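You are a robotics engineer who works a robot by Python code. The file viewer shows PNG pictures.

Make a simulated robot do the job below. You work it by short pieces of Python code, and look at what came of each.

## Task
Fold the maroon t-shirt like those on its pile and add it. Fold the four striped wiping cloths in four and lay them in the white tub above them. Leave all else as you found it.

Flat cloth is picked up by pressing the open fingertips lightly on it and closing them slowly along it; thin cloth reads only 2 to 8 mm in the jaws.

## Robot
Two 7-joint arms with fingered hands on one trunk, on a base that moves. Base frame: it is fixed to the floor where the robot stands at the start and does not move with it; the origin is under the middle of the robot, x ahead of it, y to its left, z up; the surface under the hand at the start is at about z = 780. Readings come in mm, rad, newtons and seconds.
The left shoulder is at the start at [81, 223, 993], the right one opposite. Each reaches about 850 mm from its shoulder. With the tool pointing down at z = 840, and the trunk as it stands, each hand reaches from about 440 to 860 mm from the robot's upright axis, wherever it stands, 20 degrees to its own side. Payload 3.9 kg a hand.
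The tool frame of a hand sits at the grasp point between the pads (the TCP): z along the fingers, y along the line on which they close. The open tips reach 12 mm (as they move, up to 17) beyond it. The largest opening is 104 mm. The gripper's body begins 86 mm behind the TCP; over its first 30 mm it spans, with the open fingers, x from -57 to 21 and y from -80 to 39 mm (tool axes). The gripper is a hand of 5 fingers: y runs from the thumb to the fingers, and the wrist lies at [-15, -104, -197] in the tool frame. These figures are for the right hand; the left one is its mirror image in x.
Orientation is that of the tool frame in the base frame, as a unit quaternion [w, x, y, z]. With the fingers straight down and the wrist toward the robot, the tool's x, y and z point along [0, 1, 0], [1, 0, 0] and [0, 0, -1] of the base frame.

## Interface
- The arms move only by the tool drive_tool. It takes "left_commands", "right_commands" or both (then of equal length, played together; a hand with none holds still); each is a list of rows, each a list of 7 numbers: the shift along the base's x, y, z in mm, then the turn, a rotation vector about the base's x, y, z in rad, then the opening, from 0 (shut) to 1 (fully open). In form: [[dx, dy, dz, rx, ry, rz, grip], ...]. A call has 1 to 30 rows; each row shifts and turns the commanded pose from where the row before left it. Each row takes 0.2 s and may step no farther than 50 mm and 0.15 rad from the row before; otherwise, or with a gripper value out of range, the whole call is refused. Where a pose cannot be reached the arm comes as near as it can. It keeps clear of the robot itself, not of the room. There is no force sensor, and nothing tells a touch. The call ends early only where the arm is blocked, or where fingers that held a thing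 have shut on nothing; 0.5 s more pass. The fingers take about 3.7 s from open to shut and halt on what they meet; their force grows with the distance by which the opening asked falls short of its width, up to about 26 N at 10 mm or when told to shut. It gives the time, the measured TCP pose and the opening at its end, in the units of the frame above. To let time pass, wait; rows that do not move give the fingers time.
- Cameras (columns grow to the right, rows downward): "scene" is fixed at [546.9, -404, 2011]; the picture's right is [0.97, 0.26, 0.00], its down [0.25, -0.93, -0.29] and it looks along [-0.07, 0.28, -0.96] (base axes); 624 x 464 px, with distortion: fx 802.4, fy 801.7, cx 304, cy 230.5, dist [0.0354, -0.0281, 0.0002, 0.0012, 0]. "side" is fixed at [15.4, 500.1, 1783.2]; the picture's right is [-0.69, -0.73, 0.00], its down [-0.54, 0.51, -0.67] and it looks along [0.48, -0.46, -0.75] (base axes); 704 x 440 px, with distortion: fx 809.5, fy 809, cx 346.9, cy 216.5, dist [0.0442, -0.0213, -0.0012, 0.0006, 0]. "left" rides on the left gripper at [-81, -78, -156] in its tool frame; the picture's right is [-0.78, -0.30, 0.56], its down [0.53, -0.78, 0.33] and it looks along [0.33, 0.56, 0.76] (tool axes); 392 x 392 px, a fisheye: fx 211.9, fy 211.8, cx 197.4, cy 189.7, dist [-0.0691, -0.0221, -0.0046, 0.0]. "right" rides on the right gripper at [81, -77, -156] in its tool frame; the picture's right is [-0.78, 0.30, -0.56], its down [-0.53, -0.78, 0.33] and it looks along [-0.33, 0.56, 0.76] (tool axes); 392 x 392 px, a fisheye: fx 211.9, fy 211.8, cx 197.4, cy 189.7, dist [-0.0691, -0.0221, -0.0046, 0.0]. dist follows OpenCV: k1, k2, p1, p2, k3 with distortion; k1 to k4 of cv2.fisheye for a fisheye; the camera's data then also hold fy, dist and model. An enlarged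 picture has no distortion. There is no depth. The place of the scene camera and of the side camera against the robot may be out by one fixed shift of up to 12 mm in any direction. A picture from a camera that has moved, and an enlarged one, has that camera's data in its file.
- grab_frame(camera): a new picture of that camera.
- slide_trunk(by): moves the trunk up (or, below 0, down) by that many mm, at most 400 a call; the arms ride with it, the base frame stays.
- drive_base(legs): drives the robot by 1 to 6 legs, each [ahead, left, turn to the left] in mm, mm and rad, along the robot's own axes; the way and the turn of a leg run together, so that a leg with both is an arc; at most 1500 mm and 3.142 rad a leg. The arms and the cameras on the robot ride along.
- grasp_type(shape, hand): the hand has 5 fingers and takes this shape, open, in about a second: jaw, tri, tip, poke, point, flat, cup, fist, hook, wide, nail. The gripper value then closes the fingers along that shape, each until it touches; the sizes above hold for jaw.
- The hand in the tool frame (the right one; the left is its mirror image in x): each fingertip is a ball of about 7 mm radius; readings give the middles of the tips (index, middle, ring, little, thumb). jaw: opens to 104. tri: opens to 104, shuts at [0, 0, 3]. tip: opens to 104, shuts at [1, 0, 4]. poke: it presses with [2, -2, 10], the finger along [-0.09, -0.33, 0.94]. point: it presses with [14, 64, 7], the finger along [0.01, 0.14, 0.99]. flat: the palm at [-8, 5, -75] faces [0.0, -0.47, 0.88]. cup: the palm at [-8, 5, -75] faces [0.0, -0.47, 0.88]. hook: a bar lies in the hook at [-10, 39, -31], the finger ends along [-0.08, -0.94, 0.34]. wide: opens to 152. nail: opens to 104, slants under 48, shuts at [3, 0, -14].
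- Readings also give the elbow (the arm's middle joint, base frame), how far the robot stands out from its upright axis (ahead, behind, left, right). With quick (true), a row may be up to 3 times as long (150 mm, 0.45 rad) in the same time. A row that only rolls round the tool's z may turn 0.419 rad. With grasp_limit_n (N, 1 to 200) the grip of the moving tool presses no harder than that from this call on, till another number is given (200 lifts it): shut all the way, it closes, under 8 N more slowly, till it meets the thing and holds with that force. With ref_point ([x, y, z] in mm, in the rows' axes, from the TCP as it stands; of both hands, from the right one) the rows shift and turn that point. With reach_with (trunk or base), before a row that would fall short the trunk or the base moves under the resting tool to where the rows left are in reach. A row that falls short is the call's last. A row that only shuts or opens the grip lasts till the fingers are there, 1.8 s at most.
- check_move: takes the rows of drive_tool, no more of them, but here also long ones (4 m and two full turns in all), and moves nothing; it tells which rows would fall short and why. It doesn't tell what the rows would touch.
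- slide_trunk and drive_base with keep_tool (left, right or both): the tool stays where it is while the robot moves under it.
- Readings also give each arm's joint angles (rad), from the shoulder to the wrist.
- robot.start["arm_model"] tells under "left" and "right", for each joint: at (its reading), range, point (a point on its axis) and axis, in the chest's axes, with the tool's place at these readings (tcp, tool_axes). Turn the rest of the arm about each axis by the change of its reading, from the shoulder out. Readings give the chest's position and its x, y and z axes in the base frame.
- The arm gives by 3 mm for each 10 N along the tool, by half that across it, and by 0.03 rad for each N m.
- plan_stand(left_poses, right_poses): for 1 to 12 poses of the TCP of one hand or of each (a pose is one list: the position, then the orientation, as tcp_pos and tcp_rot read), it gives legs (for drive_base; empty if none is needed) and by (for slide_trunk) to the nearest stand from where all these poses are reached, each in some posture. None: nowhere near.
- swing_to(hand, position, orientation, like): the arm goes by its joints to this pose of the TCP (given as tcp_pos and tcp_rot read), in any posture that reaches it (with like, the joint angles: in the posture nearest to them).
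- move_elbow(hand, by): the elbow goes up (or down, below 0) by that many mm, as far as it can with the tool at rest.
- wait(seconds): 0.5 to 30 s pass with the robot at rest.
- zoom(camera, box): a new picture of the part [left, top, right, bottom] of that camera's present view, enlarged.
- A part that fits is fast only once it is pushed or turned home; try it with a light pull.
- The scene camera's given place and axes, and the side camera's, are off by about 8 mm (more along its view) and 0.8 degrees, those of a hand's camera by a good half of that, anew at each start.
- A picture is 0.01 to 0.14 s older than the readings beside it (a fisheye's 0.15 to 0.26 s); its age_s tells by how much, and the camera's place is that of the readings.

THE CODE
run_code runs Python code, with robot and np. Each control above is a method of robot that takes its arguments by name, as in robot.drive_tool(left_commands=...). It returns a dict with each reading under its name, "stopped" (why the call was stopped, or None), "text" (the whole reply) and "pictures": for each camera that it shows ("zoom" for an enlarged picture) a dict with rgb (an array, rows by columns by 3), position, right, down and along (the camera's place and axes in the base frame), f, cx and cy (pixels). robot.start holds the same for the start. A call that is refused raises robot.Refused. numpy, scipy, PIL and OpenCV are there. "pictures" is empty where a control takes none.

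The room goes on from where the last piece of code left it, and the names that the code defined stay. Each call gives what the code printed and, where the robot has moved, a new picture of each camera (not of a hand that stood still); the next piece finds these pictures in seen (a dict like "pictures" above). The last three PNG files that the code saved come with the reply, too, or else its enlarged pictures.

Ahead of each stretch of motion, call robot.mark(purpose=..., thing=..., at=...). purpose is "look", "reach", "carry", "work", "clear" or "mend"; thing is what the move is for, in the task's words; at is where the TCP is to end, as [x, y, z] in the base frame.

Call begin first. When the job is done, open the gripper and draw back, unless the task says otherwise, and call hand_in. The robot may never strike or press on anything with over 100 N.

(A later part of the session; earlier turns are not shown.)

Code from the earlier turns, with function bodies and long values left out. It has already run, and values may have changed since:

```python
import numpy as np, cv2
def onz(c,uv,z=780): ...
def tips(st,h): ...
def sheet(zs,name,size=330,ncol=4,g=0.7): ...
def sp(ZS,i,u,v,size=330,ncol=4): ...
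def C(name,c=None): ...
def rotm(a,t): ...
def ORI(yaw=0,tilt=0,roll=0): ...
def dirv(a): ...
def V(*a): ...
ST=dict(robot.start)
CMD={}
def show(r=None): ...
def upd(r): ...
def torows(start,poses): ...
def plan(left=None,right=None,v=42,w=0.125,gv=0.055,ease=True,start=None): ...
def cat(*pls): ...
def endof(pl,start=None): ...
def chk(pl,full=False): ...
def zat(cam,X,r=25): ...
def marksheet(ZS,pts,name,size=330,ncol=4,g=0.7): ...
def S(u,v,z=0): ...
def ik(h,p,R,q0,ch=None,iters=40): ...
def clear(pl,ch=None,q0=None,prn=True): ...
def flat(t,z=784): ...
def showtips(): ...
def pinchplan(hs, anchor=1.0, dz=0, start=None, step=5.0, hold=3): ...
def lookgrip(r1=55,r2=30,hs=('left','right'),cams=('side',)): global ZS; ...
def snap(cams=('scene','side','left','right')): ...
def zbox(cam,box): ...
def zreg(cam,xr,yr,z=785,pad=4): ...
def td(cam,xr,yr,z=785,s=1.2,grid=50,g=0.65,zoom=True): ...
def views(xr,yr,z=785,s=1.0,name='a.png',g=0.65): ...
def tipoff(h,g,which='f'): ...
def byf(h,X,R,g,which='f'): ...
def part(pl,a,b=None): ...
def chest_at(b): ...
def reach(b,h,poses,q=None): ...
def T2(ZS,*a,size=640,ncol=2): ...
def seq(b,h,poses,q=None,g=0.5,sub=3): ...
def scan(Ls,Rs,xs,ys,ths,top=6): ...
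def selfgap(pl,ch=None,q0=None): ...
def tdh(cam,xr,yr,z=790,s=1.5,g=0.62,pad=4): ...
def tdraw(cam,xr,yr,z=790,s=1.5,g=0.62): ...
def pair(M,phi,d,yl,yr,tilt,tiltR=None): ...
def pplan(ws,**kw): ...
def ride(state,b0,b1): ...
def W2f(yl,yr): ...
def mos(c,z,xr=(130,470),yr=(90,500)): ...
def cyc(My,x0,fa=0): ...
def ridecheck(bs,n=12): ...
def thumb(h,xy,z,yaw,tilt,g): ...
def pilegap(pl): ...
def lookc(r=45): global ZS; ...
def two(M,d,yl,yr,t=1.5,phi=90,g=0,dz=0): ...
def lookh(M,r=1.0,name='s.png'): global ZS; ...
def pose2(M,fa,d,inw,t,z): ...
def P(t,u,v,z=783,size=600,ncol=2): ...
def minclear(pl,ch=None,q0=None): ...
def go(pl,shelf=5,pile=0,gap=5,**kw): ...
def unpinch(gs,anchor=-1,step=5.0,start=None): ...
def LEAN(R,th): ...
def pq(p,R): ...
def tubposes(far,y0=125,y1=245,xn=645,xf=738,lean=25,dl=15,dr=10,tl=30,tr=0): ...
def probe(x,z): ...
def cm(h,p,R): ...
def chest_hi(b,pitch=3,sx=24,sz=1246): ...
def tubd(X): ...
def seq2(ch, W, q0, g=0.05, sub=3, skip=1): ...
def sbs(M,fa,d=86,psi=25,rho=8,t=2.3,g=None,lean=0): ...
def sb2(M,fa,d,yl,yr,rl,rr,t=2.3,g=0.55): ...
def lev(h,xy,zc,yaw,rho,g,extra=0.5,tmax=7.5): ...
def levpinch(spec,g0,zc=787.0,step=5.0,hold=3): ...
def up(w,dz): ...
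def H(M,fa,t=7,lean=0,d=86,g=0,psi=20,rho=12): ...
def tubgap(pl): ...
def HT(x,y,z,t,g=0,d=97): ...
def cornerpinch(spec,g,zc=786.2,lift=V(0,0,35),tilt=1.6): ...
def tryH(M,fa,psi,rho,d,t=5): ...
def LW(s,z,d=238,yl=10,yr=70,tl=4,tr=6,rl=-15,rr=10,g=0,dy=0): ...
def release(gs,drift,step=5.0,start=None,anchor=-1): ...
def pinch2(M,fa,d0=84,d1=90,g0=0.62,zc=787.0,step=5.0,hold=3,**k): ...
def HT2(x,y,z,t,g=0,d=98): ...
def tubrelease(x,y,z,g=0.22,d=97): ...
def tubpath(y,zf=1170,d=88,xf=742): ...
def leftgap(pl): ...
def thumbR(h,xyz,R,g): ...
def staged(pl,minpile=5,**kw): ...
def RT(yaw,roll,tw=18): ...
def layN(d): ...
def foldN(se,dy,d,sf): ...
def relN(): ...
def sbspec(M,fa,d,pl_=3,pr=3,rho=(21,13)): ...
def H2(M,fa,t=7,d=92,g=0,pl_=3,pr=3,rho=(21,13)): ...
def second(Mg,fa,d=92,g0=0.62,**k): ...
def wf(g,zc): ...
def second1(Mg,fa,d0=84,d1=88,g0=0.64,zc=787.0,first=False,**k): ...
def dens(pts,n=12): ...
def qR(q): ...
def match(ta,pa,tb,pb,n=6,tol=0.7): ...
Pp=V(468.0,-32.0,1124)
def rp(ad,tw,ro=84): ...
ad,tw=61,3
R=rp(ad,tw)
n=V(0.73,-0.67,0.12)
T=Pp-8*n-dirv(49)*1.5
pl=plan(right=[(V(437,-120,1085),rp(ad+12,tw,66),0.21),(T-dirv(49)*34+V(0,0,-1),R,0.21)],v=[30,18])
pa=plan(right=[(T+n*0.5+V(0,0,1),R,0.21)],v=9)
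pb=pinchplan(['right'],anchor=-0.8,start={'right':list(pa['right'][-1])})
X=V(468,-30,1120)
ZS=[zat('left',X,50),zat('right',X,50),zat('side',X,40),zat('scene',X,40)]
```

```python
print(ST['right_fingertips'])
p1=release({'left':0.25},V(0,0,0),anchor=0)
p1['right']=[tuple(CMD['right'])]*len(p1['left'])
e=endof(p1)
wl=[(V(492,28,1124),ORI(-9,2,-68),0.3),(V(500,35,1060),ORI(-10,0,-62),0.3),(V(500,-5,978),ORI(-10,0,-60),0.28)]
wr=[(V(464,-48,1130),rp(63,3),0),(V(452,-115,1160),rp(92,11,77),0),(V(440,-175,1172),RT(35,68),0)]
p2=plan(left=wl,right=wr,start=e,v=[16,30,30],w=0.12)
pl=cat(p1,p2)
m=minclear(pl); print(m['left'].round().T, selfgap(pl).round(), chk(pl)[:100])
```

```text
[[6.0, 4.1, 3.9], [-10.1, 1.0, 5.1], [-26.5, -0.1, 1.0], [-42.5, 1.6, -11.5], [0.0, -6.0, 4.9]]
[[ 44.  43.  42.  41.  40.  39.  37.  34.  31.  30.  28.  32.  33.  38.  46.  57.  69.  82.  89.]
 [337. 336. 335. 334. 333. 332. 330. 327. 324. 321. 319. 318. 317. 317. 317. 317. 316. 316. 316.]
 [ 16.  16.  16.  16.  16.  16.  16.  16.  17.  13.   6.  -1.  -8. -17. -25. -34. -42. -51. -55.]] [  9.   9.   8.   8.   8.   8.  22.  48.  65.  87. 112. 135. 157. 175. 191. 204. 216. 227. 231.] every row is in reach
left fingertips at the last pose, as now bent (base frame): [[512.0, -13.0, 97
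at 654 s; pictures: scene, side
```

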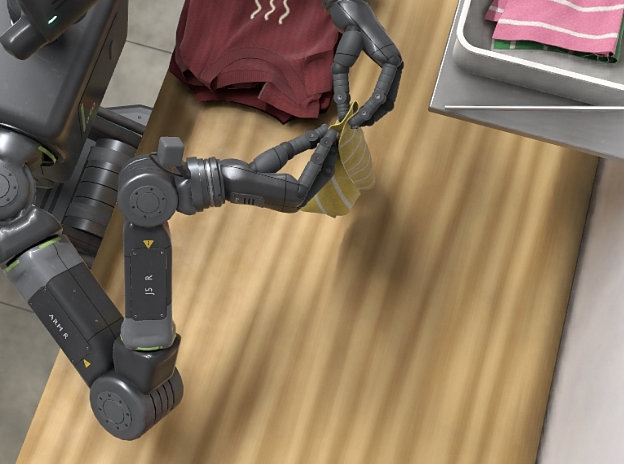

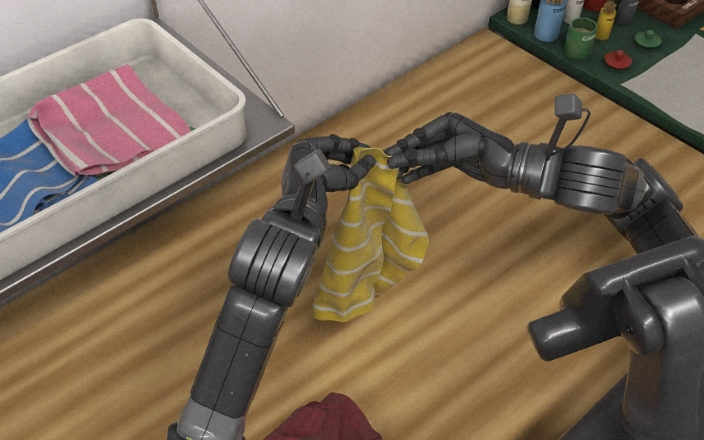

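```python
robot.mark(purpose='work',thing='yellow striped wiping cloth',at=[440,-175,1172])
r=upd(robot.move_elbow(hand='left',by=85)); show()
p1=release({'left':0.25},V(0,0,0),anchor=0)
p1['right']=[tuple(CMD['right'])]*len(p1['left'])
p2=plan(left=wl,right=wr,start=endof(p1),v=[16,30,30],w=0.12)
pl=cat(p1,p2)
m=minclear(pl); print(m['left'].round().T)
```

```text
t 654.9 stopped None base [-23.6, 51.5, -0.039] chest [18.0, 51.5, 1008.2]
  left [487.5, -0.7, 1124.9] [ -9.    1.9 -69.8] w 6.2 cmd [ 485.   -2. 1128.] elb [337.0, 452.0, 1019.0] q [1.845, 0.665, -1.007, 1.915, 1.403, -0.848, 1.691]
  right [469.2, -32.1, 1122.1] [-28.9  -3.1  83.9] w 0.0 cmd [ 467.8  -31.6 1124.1] elb [294.0, -375.0, 927.0] q [1.471, 0.661, -0.557, 2.386, 0.717, -1.447, 2.358]
[[ 44.  43.  42.  41.  40.  39.  37.  34.  31.  30.  28.  32.  33.  38.  46.  57.  69.  82.  89.]
 [337. 336. 335. 334. 333. 332. 330. 327. 324. 321. 319. 318. 317. 317. 317. 317. 316. 316. 316.]
 [103. 103. 103. 103. 103. 103. 103. 102. 102. 101.  96.  91.  86.  80.  74.  68.  61.  54.  50.]]
at 655 s; pictures: scene, side
```

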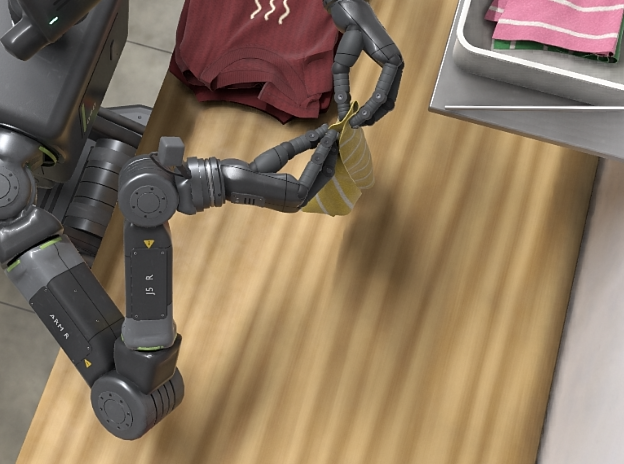

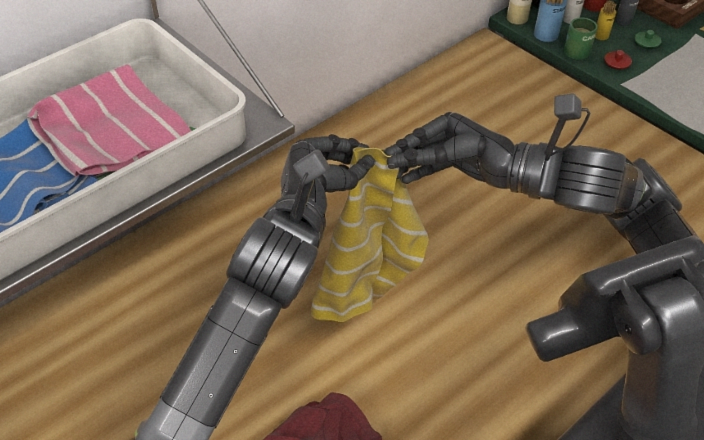

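```python
go(pl)
```

```text
rows 19 shelf,wall,pile [ 28. 311.  50.] self 8.0
t 660.6 stopped None base [-23.6, 51.5, -0.039] chest [17.7, 51.0, 1009.3]
  left [501.9, -4.6, 975.1] [-10.    0.2 -60.1] w 28.2 cmd [500.  -5. 978.] elb [330.0, 459.0, 960.0] q [1.625, 0.691, -1.14, 1.981, 1.218, -0.791, 1.587]
  right [440.6, -175.2, 1170.4] [ 35.2 -17.9  68.2] w 0.0 cmd [ 440. -175. 1172.] elb [297.0, -383.0, 1019.0] q [1.815, 0.691, -0.489, 1.185, 2.162, -1.913, 0.955]
at 661 s; pictures: scene, right, left, side
```

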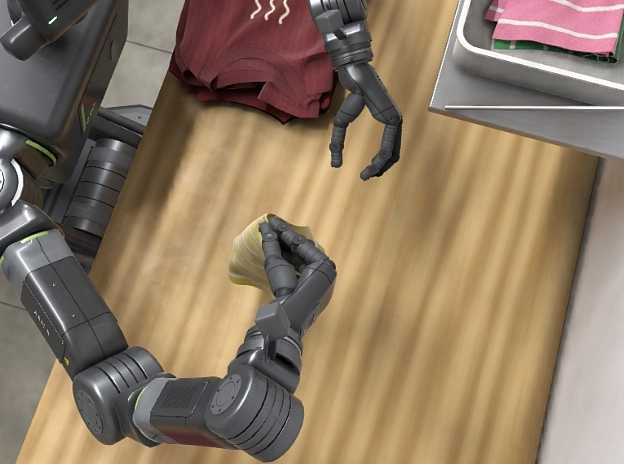

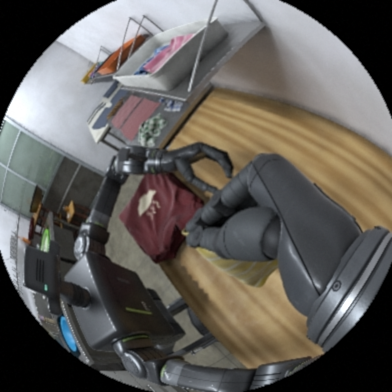

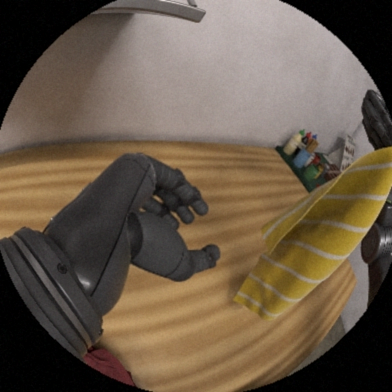

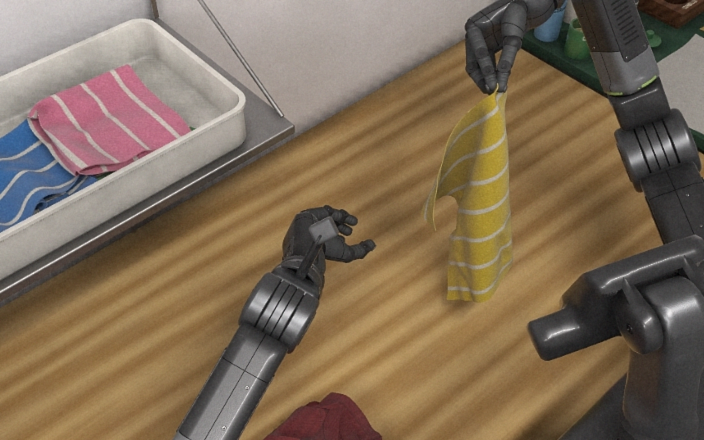

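```python
X=V(470,-170,950)
ZS=[zat('left',X,75),zat('right',X,70),zat('side',V(455,-175,1010),115),zat('scene',X,65)]
sheet(ZS,'a.png',size=760,ncol=2)
```

```text
at 664 s; pictures: a.png
```

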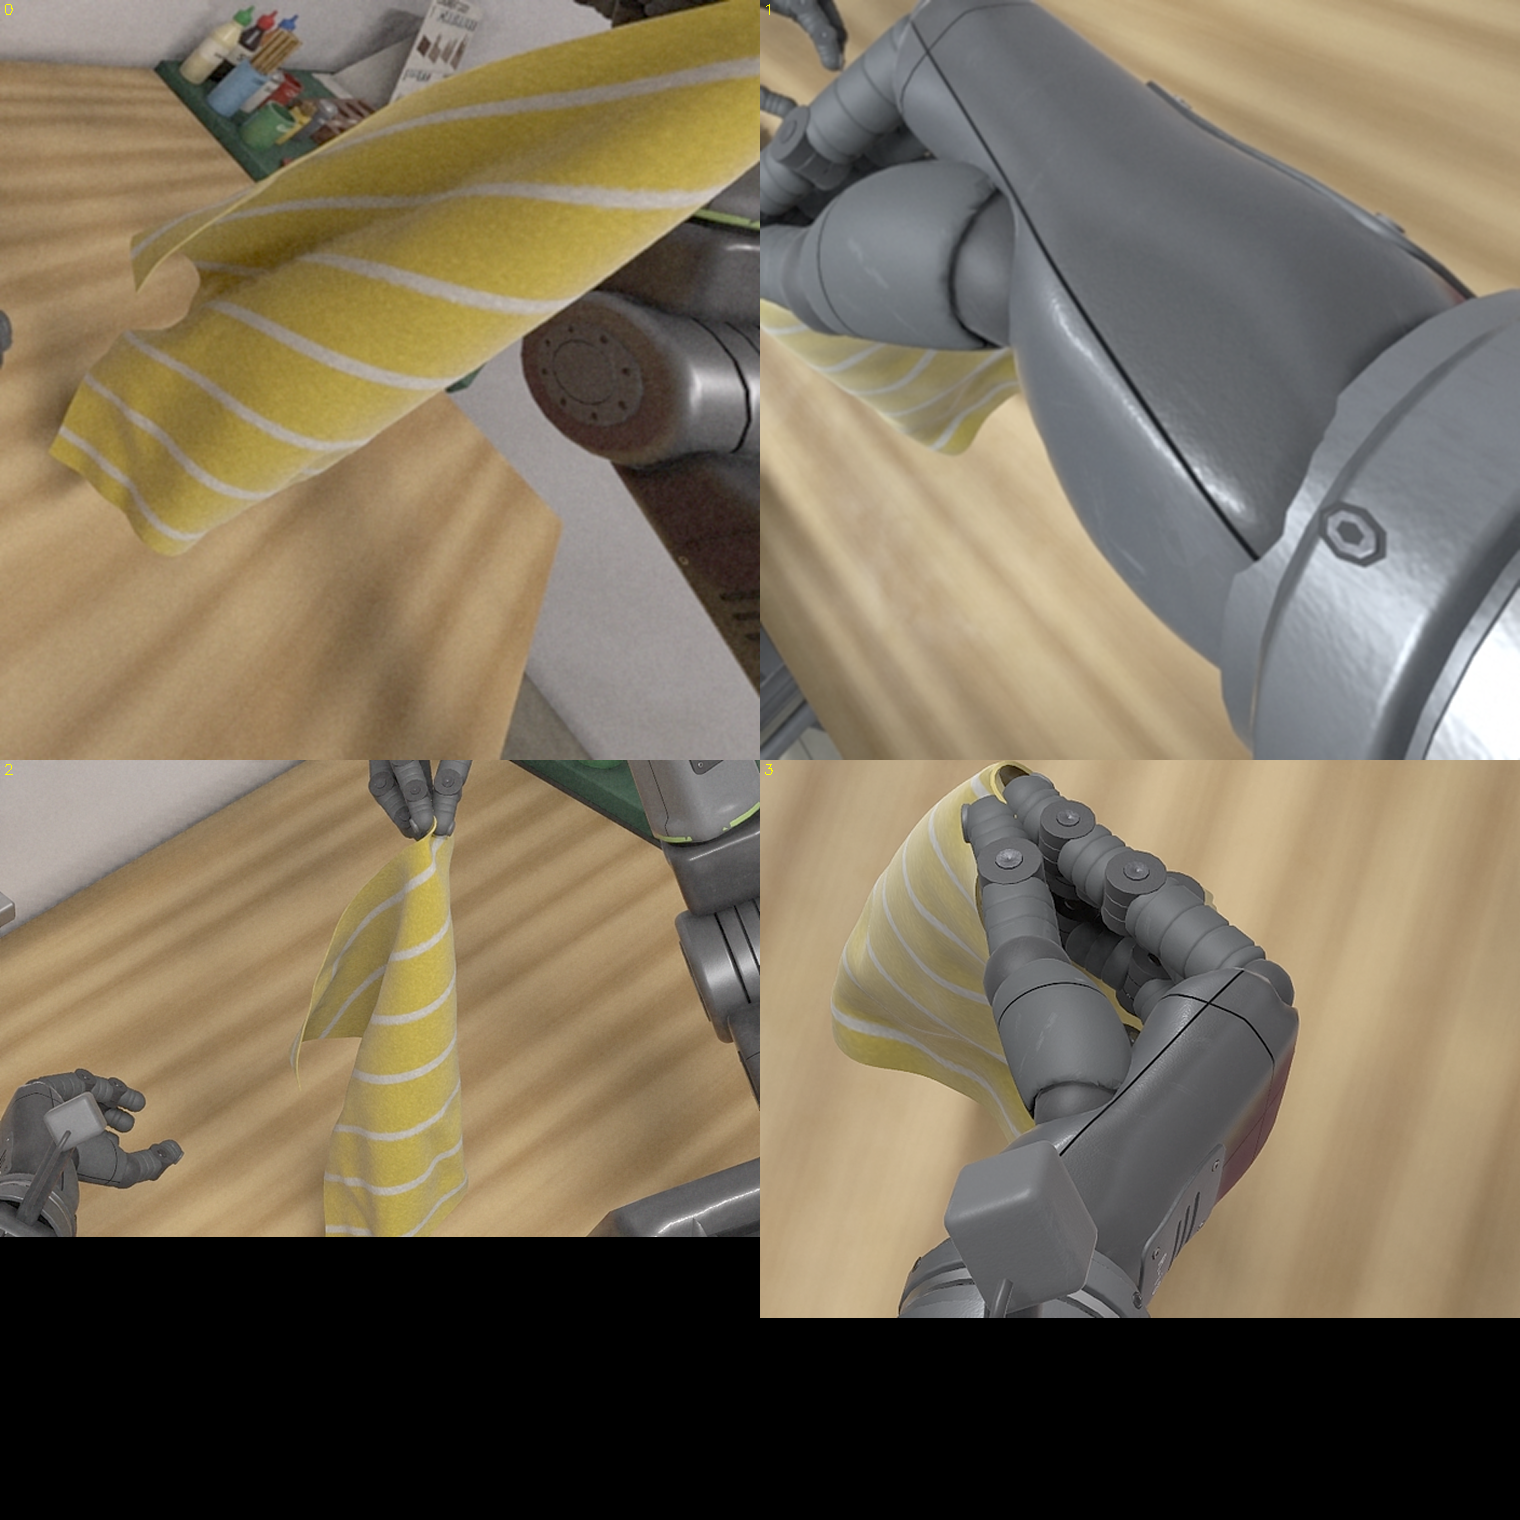

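```python
Xc,e=T2(ZS,(0,136,292),(2,299,1088),size=760); print(Xc,e)
Xc2=Xc+V(5,-5,25)
ZS=[zat('left',Xc2,28),zat('side',Xc2,42),zat('scene',Xc2,45),zat('right',Xc2,40)]
sheet(ZS,'a.png',size=640,ncol=2)
```

```text
[ 478.5 -128.4  938.6] [1.2, 1.2]
at 664 s; pictures: a.png
```

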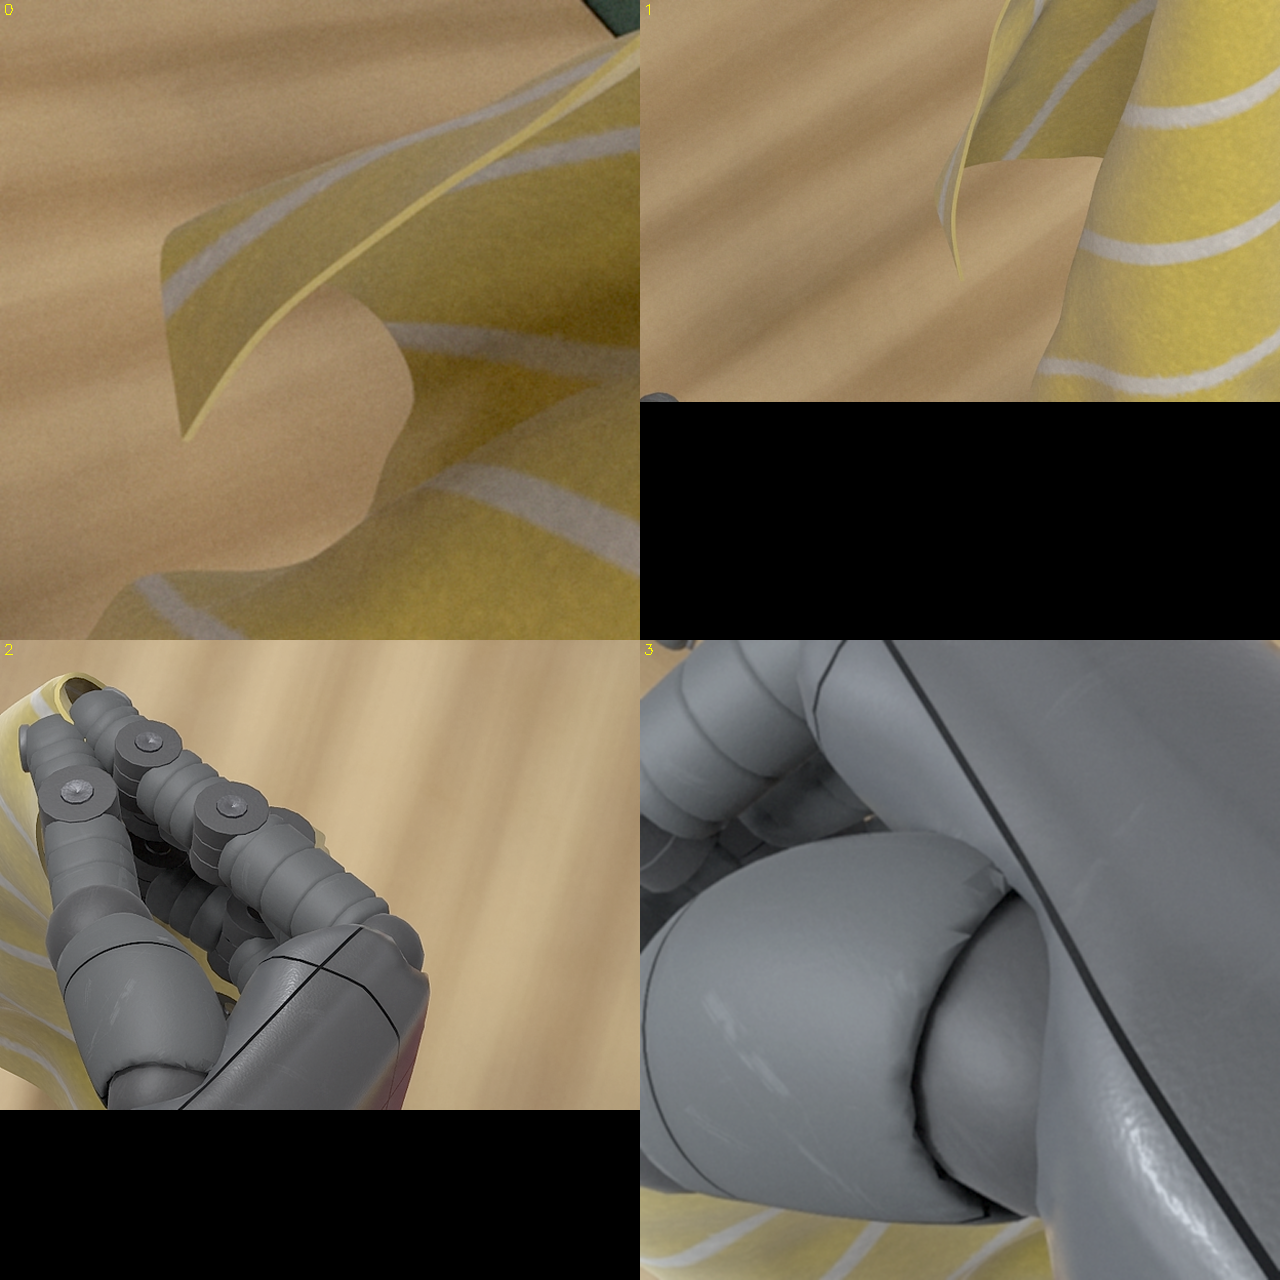

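```python
print('tip',T2(ZS,(0,185,440),(1,961,278)))
print('stripe end',T2(ZS,(0,165,303),(1,941,215)))
print('stripe2 end',T2(ZS,(0,300,275),(1,1010,160)))
print('hem'); match(0,[(210,402),(240,357),(280,315),(350,260),(450,187),(540,120),(620,52)],1,[(961,278),(955,245),(955,205),(963,155),(976,115),(985,85),(988,50),(1000,0)],n=14)
print('low'); match(0,[(177,400),(170,350),(165,303),(161,260),(172,228)],1,[(961,278),(950,243),(941,215),(937,200),(945,177),(965,166),(1010,160)],n=14)
```

```text
tip (array([ 477.4, -128.6,  938.1]), [0.9, 0.9])
stripe end (array([ 497.5, -141.9,  939.9]), [1.1, 1.1])
stripe2 end (array([ 493.6, -168.5,  946.1]), [2.2, 2.2])
hem
(210, 402) [([958.0, 264.0], [478.8, -127.9, 945.4]), ([958.0, 262.0], [479.0, -128.0, 945.6])]
(240, 357) [([955.0, 236.0], [481.5, -128.3, 954.4])]
(280, 315) [([955.0, 214.0], [482.4, -128.1, 964.1])]
(350, 260) [([959.0, 180.0], [482.4, -128.1, 978.4])]
(450, 187) [([970.0, 135.0], [482.3, -130.4, 995.4])]
(540, 120) [([982.0, 94.0], [482.9, -135.0, 1008.4])]
(620, 52) [([987.0, 58.0], [483.7, -136.3, 1021.3])]
low
(177, 400) [([958.0, 268.0], [482.7, -133.1, 936.5]), ([957.0, 266.0], [482.9, -133.0, 937.0])]
(170, 350) [([951.0, 246.0], [489.9, -137.8, 937.3]), ([950.0, 243.0], [490.1, -137.7, 937.7])]
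(165, 303) [([944.0, 223.0], [496.7, -142.0, 938.8]), ([943.0, 221.0], [496.9, -142.0, 939.1])]
(161, 260) [([937.0, 201.0], [503.2, -146.3, 940.0])]
(172, 228) [([944.0, 180.0], [507.9, -154.5, 939.6]), ([948.0, 175.0], [509.2, -158.2, 937.4]), ([951.0, 174.0], [509.8, -160.3, 935.9]), ([994.0, 162.0], [517.4, -191.5, 913.5]), ([1004.0, 161.0], [518.9, -198.3, 908.4]), ([1007.0, 160.0], [519.4, -200.6, 906.7])]
at 664 s; pictures: none, as the robot has not moved
```

```python
print('s4',T2(ZS,(0,440,478),(1,1083,243)),'s5',T2(ZS,(0,140,580),(1,1040,365)),'s3',T2(ZS,(0,640,370),(1,1128,113)))
for yw in (30,38,46):
    Rl=ORI(yw,0,-64); Pl=V(491,-135,951.5)
    ap=dirv(yw-90+8)
    pl=plan(left=[(Pl-ap*75+V(0,0,12),ORI(yw-14,0,-62),0.27),(Pl-ap*34+V(0,0,1),Rl,0.27),(Pl,Rl,0.27)],v=[28,18,9])
    r=robot.check_move(left_commands=torows(CMD['left'],pl['left']))
    q=ST['left_joint angles']
    for p,R_,g in pl['left']: q,ep,er,pts=ik('left',p,R_,q)
    print(yw,len(pl['left']),r['text'][:230].replace('\n',' '),np.round(q,2),selfgap(pl).min(),minclear(pl)['left'].min(0).round())
print(np.round(robot.start['arm_model']['left']['range'],2).tolist())
```

```text
s4 (array([ 455.6, -156.6,  950.2]), [0.4, 0.4]) s5 (array([ 467., -160.,  885.]), [0.9, 0.9]) s3 (array([ 458.6, -177.6,  979.5]), [6.5, 6.5])
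30 11 every row is in reach left fingertips at the last pose, as now bent (base frame): [[515.0, -129.0, 953.0], [511.0, -123.0, 938.0], [506.0, -114.0, 924.0], [499.0, -97.0, 916.0], [475.0, -148.0, 948.0]] [ 1.64  0.04 -1.35  1.94  0.26 -1.65  2.61] 108.0 [ 99. 332.  33.]
38 12 every row is in reach left fingertips at the last pose, as now bent (base frame): [[514.0, -126.0, 953.0], [510.0, -120.0, 938.0], [503.0, -112.0, 924.0], [494.0, -96.0, 916.0], [477.0, -150.0, 948.0]] [ 1.67 -0.04 -1.39  1.89  0.25 -1.8   2.7 ] 100.0 [ 98. 332.  42.]
46 14 every row is in reach left fingertips at the last pose, as now bent (base frame): [[513.0, -123.0, 953.0], [508.0, -118.0, 938.0], [500.0, -111.0, 924.0], [489.0, -97.0, 916.0], [480.0, -152.0, 948.0]] [ 1.66 -0.13 -1.39  1.81  0.2  -1.94  2.74] 91.0 [ 97. 331.  44.]
[[-1.15, 2.97], [-0.4, 2.57], [-2.57, 2.57], [0.03, 2.51], [-2.86, 2.86], [-2.01, 2.01], [-3.0, 3.0]]
at 664 s; pictures: scene, side
```

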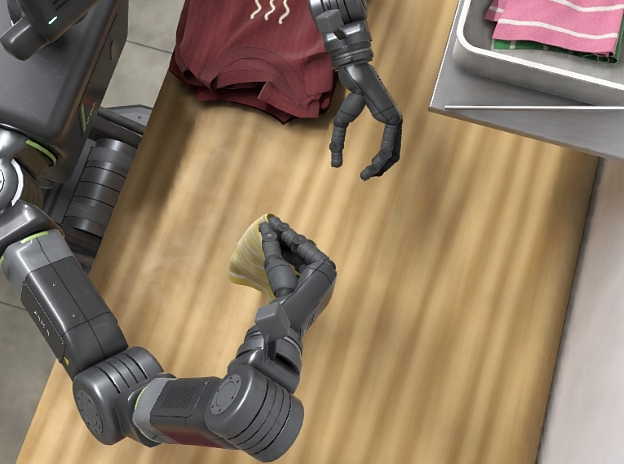

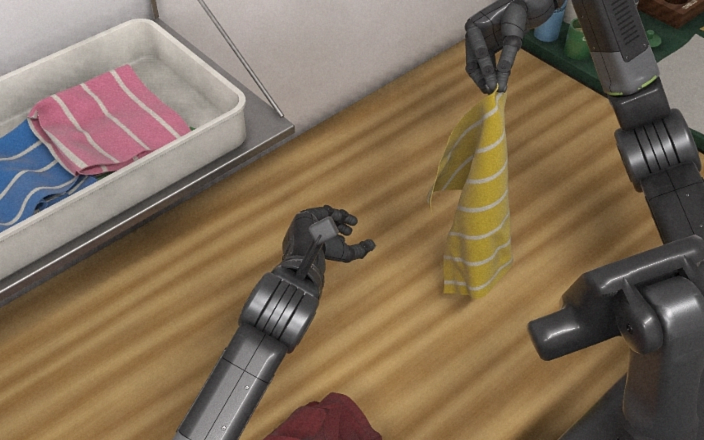

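```python
yw=37
Rl=ORI(yw,0,-65); Pl=V(491,-135,951.5)+dirv(55)*3; ap=dirv(-42)
robot.mark(purpose='reach',thing='yellow striped wiping cloth',at=Pl.round().tolist())
pl=plan(left=[(Pl-dirv(-58)*75+V(0,0,12),ORI(yw-16,0,-63),0.26),(Pl-ap*36+V(0,0,1),Rl,0.26)],v=[28,18])
go(pl)
X=V(482,-130,955)
ZS=[zat('left',X,50),zat('side',X,42),zat('scene',X,45),zat('right',X,40)]
sheet(ZS,'a.png',size=640,ncol=2)
```

```text
rows 8 shelf,wall,pile [ 96. 328.  34.] self 136.0
t 666.5 stopped None base [-23.6, 51.5, -0.039] chest [17.9, 49.9, 1008.6]
  left [468.3, -108.1, 950.1] [ 36.8  -0.2 -64.9] w 26.4 cmd [ 466.  -108.5  952.5] elb [384.0, 249.0, 942.0] q [1.62, 0.021, -1.356, 2.053, 0.206, -1.874, 2.681]
  right [441.0, -175.8, 1170.7] [ 35.1 -17.8  68.3] w 0.0 cmd [ 440. -175. 1172.] elb [297.0, -383.0, 1020.0] q [1.819, 0.688, -0.489, 1.183, 2.161, -1.913, 0.958]
at 668 s; pictures: scene, left, side, a.png
```

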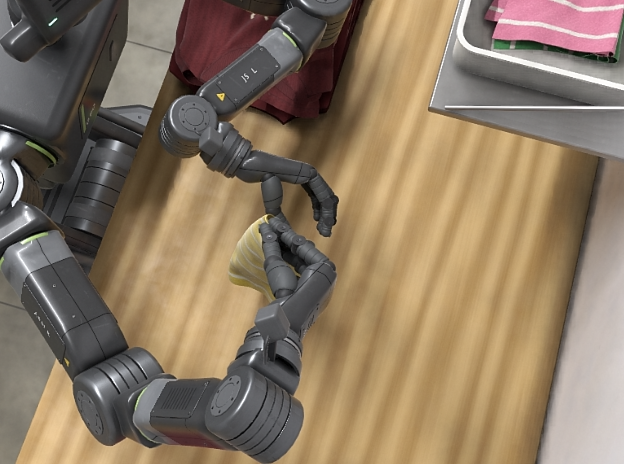

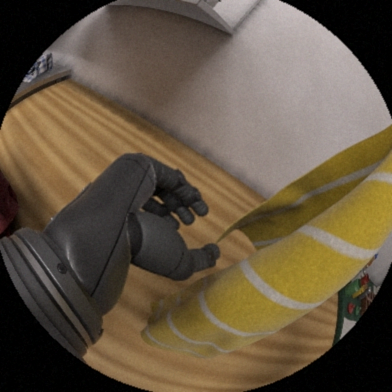

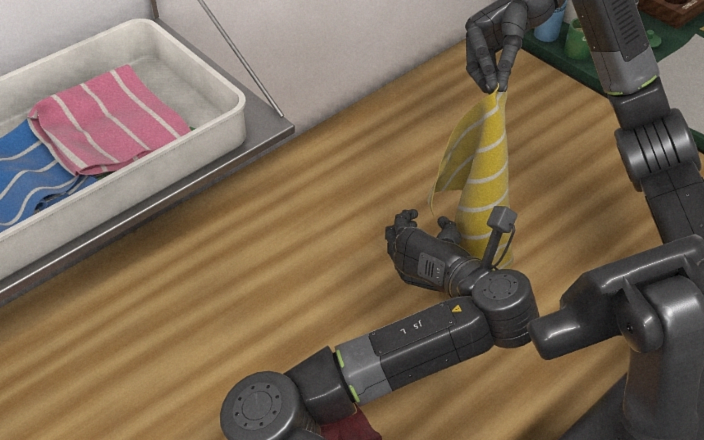

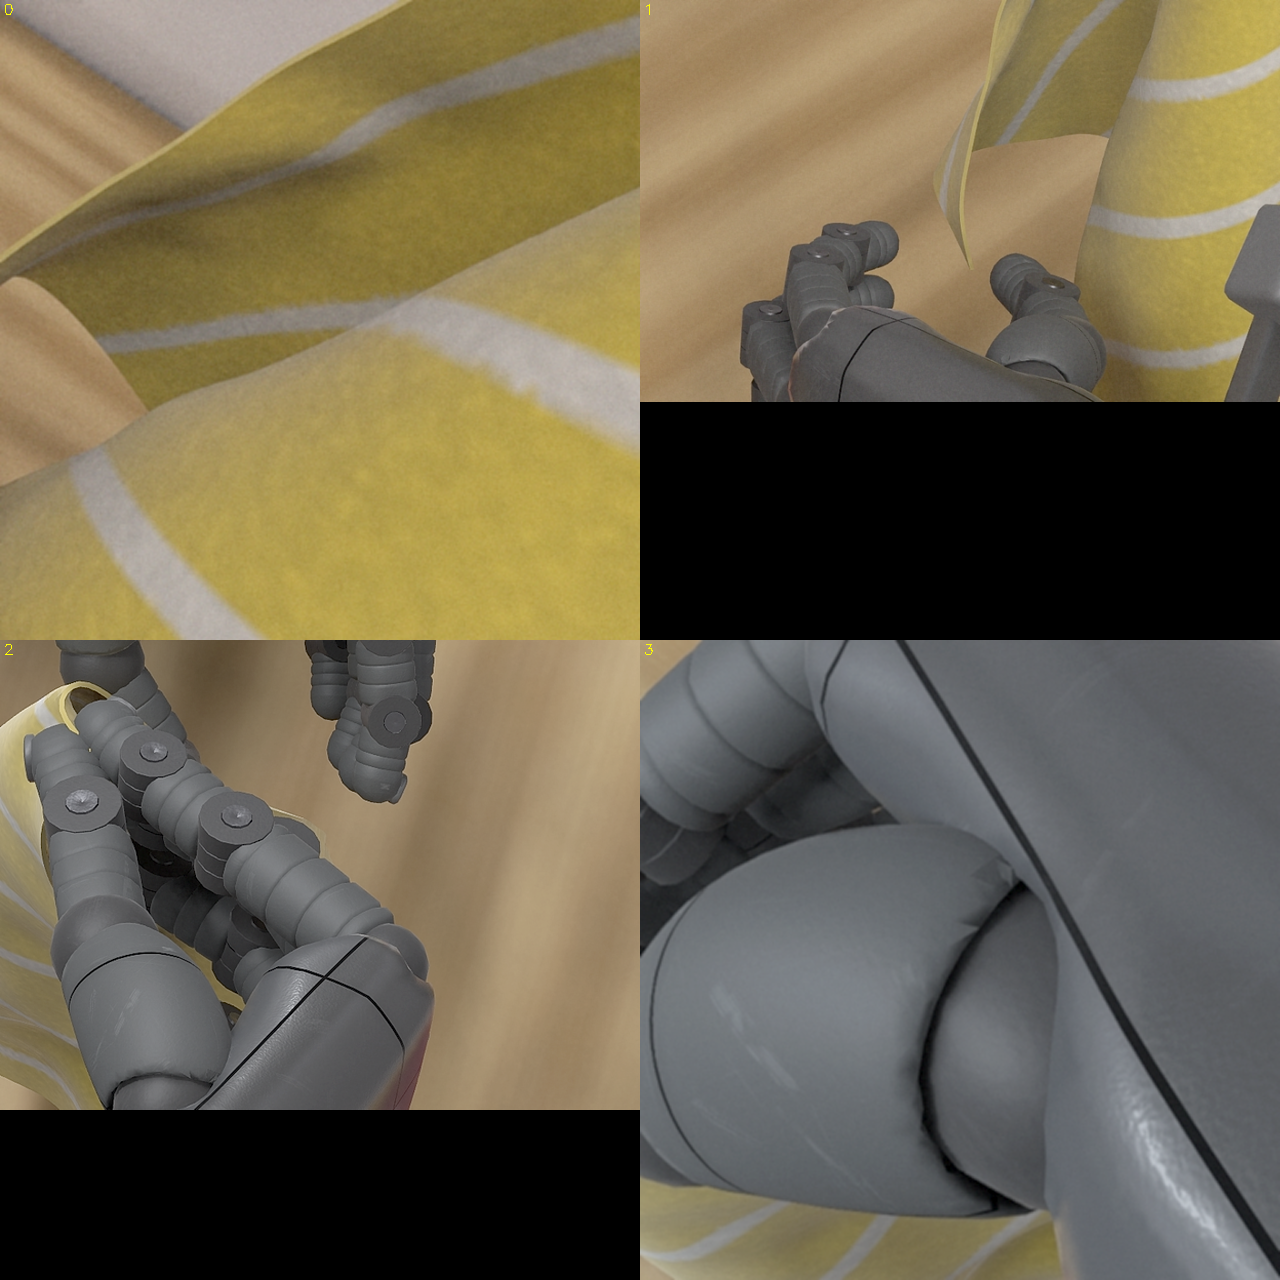

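```python
ZS=[zat('left',X,40),zat('side',X,30)]
sheet(ZS,'a.png',size=640,ncol=2)
marksheet(ZS,[(477.4,-128.6,938),(497.5,-142,940),(482.4,-128,964),(482.3,-130.4,995)],'a.png',size=640,ncol=2)
```

```text
at 668 s; pictures: a.png
```

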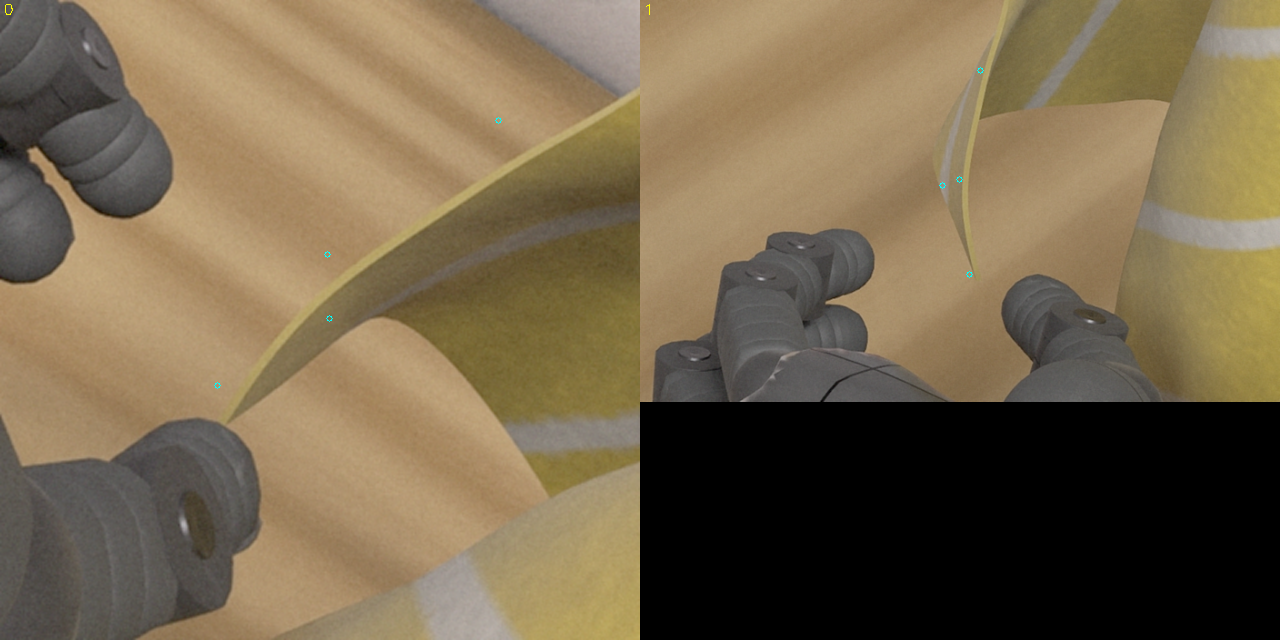

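```python
print('tip',T2(ZS,(0,220,432),(1,974,278)))
print('s2',T2(ZS,(0,513,437),(1,1033,109)))
print('hem'); match(0,[(250,378),(280,335),(330,288),(400,240),(480,187),(560,138)],1,[(974,278),(968,240),(964,200),(966,170),(975,130),(986,80),(998,35),(1006,0)],n=14)
print('low'); match(0,[(260,390),(300,360),(340,333),(380,316)],1,[(974,278),(955,225),(944,196),(933,165),(940,140),(975,120)],n=14)
print(tips(ST,'left') if False else '')
```

```text
tip (array([ 481.5, -136.2,  926.2]), [0.9, 0.9])
s2 (array([ 503.6, -179.7,  932.4]), [0.3, 0.3])
hem
(250, 378) [([970.0, 254.0], [480.7, -132.6, 938.8])]
(280, 335) [([967.0, 226.0], [481.5, -131.3, 947.9])]
(330, 288) [([965.0, 185.0], [484.0, -132.4, 957.7])]
(400, 240) [([974.0, 136.0], [484.9, -134.5, 970.2])]
(480, 187) [([984.0, 87.0], [485.0, -136.3, 983.7])]
(560, 138) [([996.0, 41.0], [484.9, -138.4, 995.7])]
low
(260, 390) [([964.0, 252.0], [485.9, -137.4, 931.9]), ([963.0, 248.0], [486.8, -138.0, 931.4])]
(300, 360) [([952.0, 217.0], [493.8, -142.0, 933.2]), ([951.0, 215.0], [494.3, -142.3, 932.8])]
(340, 333) [([938.0, 180.0], [502.7, -147.5, 933.5])]
(380, 316) [([938.0, 149.0], [507.6, -152.2, 936.2])]
at 668 s; pictures: none, as the robot has not moved
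```

```python
Pl=V(491,-136,950.5)
pa=plan(left=[(Pl,Rl,0.26)],v=9)
pb=pinchplan(['left'],anchor=0.35,start={'left':list(pa['left'][-1])})
go(cat(pa,pb))
snap(('left','right'))
X=V(490,-138,952)
ZS=[zat('left',X,40),zat('side',X,30)]
sheet(ZS,'a.png',size=640,ncol=2); print(ST['left_fingertips'])
```

```text
rows 15 shelf,wall,pile [178. 349.  30.] self 104.0
t 672.9 stopped None base [-23.6, 51.5, -0.039] chest [17.7, 49.7, 1009.1]
  left [490.3, -138.0, 947.2] [ 36.7  -0.1 -64.8] w 6.5 cmd [ 487.8 -138.4  950.5] elb [385.0, 233.0, 961.0] q [1.681, -0.028, -1.41, 1.906, 0.246, -1.772, 2.728]
  right [441.0, -176.2, 1170.6] [ 35.1 -17.8  68.3] w 0.0 cmd [ 440. -175. 1172.] elb [297.0, -383.0, 1020.0] q [1.817, 0.689, -0.489, 1.183, 2.161, -1.911, 0.956]
[[-5.8, 9.2, 3.8], [10.4, 8.6, 3.0], [28.3, 5.7, 1.4], [44.0, 7.2, -11.4], [-1.6, -4.0, 1.0]]
at 673 s; pictures: scene, left, side, a.png
```

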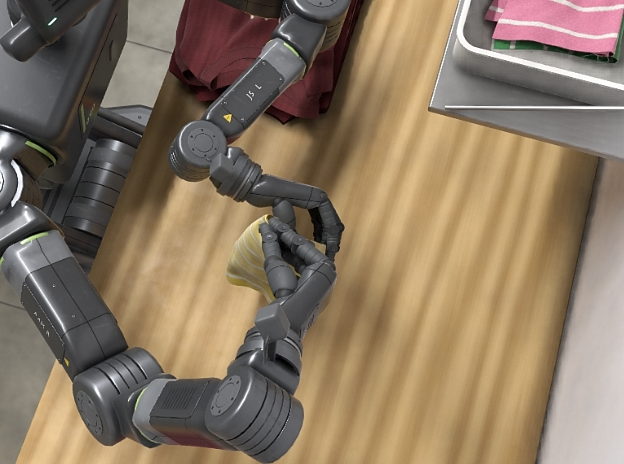

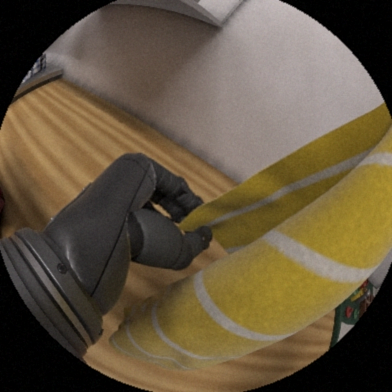

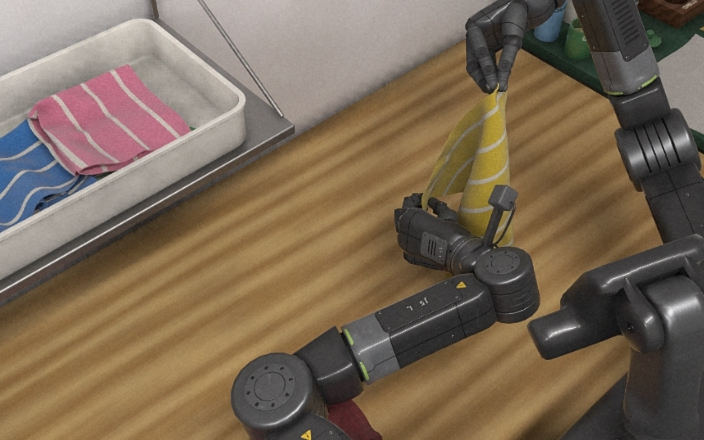

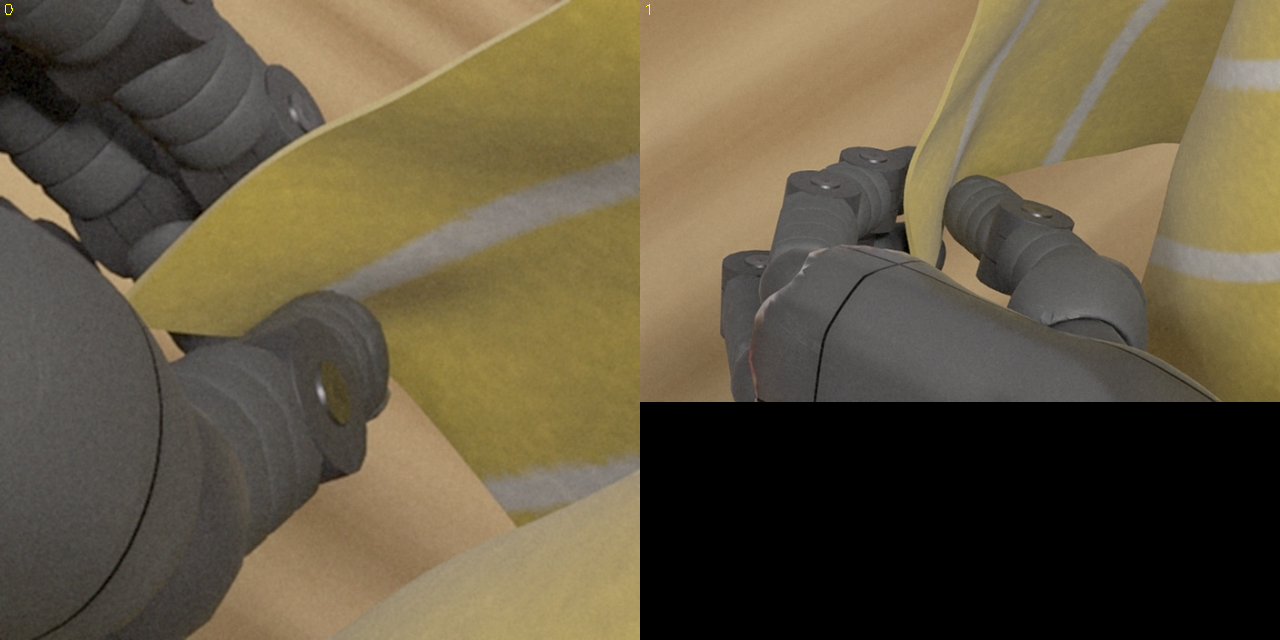

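```python
pL=np.array(ST['left_tcp_pos']); RL=qR(ST['left_tcp_rot'])
def toolpt(t,u,v,y=2.6):
    z,uv=sp(ZS,t,u,v,640,2); c=C(z['cam'],z)
    A=onz(c,uv,900.); B=onz(c,uv,1000.)
    a=RL.T@(A-pL); b=RL.T@(B-pL); s=(y-a[1])/(b[1]-a[1]); return (a+s*(b-a)).round(1)
for p in [(130,322),(155,328),(245,335),(392,378),(440,430),(130,290),(200,215),(280,155),(400,92),(335,295)]: print(p,toolpt(0,*p))
marksheet(ZS,[pL+RL@V(-3.7,2.6,2.4),pL+RL@V(4.4,2.3,2),pL+RL@V(-1.6,-4,1),pL+RL@V(-5.8,9.2,3.8)],'a.png',size=640,ncol=2)
```

```text
(130, 322) [ 11.9   2.6 -17.5]
(155, 328) [ 11.7   2.6 -13.1]
(245, 335) [8.2 2.6 0.7]
(392, 378) [ 7.6  2.6 35.9]
(440, 430) [15.7  2.6 63.6]
(130, 290) [  6.8   2.6 -23.6]
(200, 215) [ -7.6   2.6 -28.7]
(280, 155) [-19.3   2.6 -30. ]
(400, 92) [-33.1   2.6 -27.4]
(335, 295) [-3.5  2.6  4.2]
at 673 s; pictures: a.png
```

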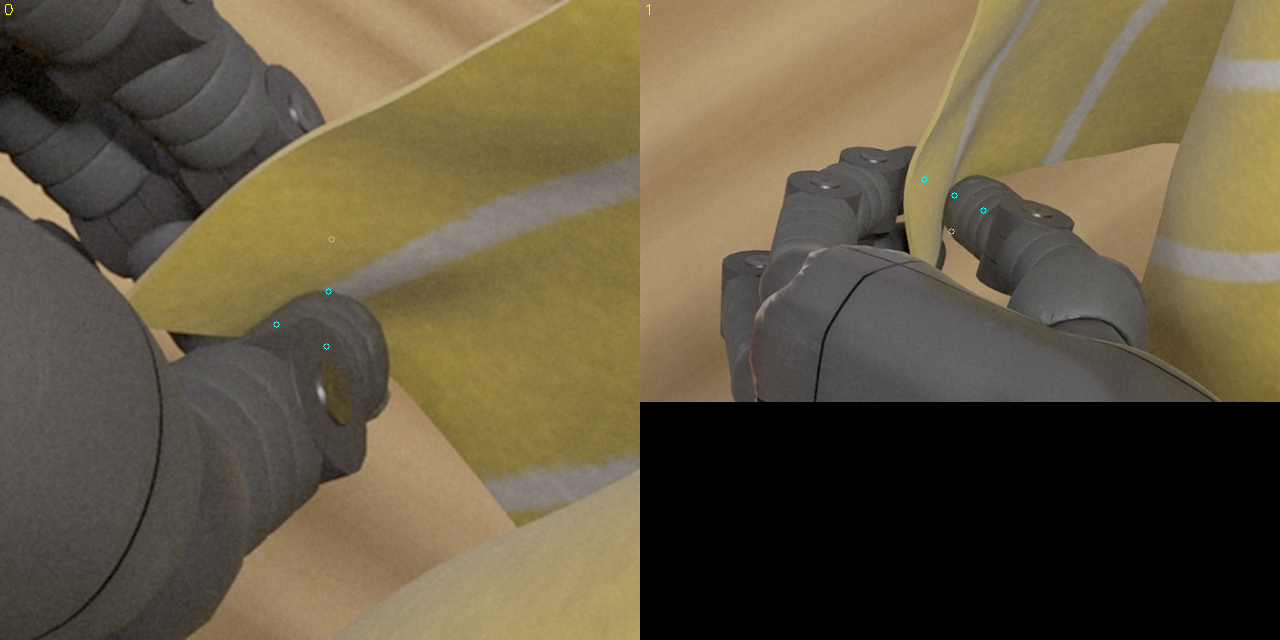

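```python
w_end=LW(0,1090,d=241,yl=14,yr=22,tl=4,tr=4,rl=-18,rr=38)
wl=[(V(462,-95,975),ORI(29,1,-54),0),(V(390,-88,1040),ORI(20,3,-35),0),w_end[0]]
wr=[(V(440,-200,1165),RT(32,62,14),0),(V(448,-266,1125),RT(27,50,5),0),w_end[1]]
pl=plan(left=wl,right=wr,v=26,w=0.11)
print([round(float(np.linalg.norm(a[0]-b[0]))) for a,b in zip(pl['left'],pl['right'])])
robot.mark(purpose='work',thing='yellow striped wiping cloth',at=w_end[0][0].round().tolist())
go(pl)
```

```text
[227, 223, 215, 205, 199, 202, 212, 222, 234, 241]
rows 10 shelf,wall,pile [148. 315.  55.] self 110.0
t 676.0 stopped None base [-23.6, 51.5, -0.039] chest [16.7, 49.1, 1009.1]
  left [338.2, -119.4, 1087.8] [ 13.8   3.9 -17.8] w 5.6 cmd [ 335.8 -119.6 1090. ] elb [274.0, 223.0, 1245.0] q [2.651, -0.07, -1.382, 1.649, 1.646, -1.689, 2.131]
  right [457.2, -329.1, 1088.5] [22.   3.8 37.7] w 0.0 cmd [ 456.2 -328.4 1090. ] elb [201.0, -462.0, 1003.0] q [1.723, 1.075, -0.536, 1.285, 1.953, -1.791, 0.237]
at 676 s; pictures: scene, right, left, side
```

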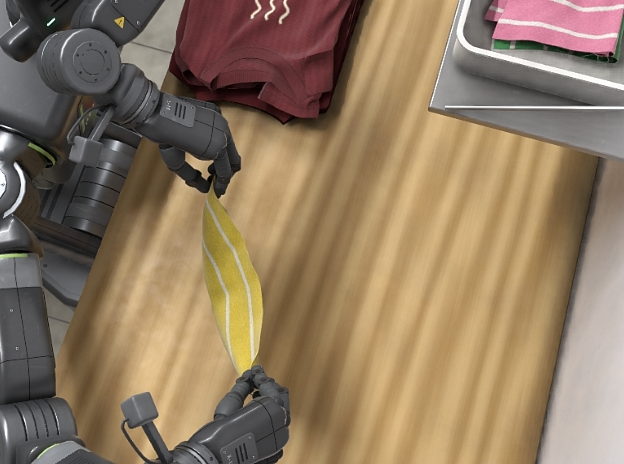

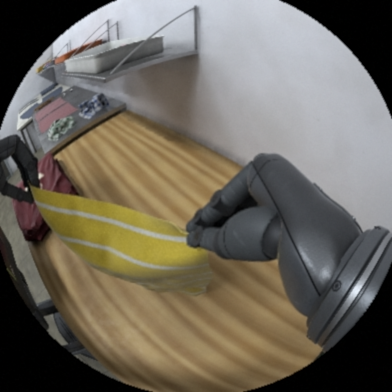

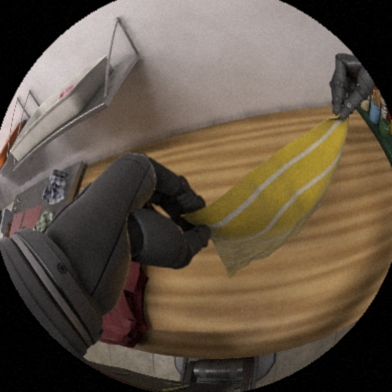

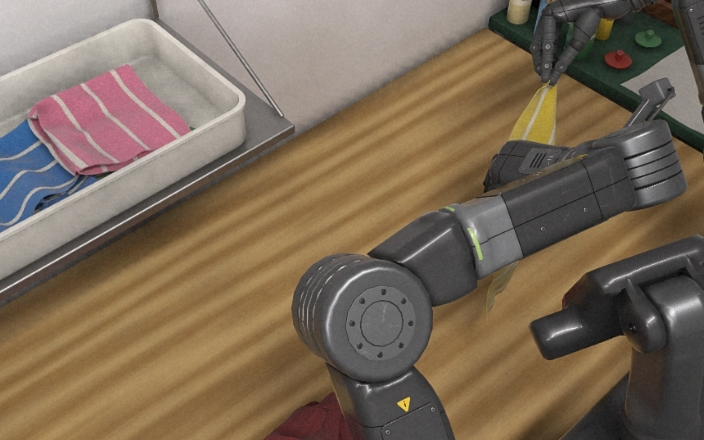

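```python
X=V(396,-224,960)
ZS=[zat('left',X,100),zat('right',X,110),zat('side',X,110),zat('scene',V(396,-224,1050),125)]
sheet(ZS,'a.png',size=640,ncol=2)
```

```text
at 678 s; pictures: a.png
```

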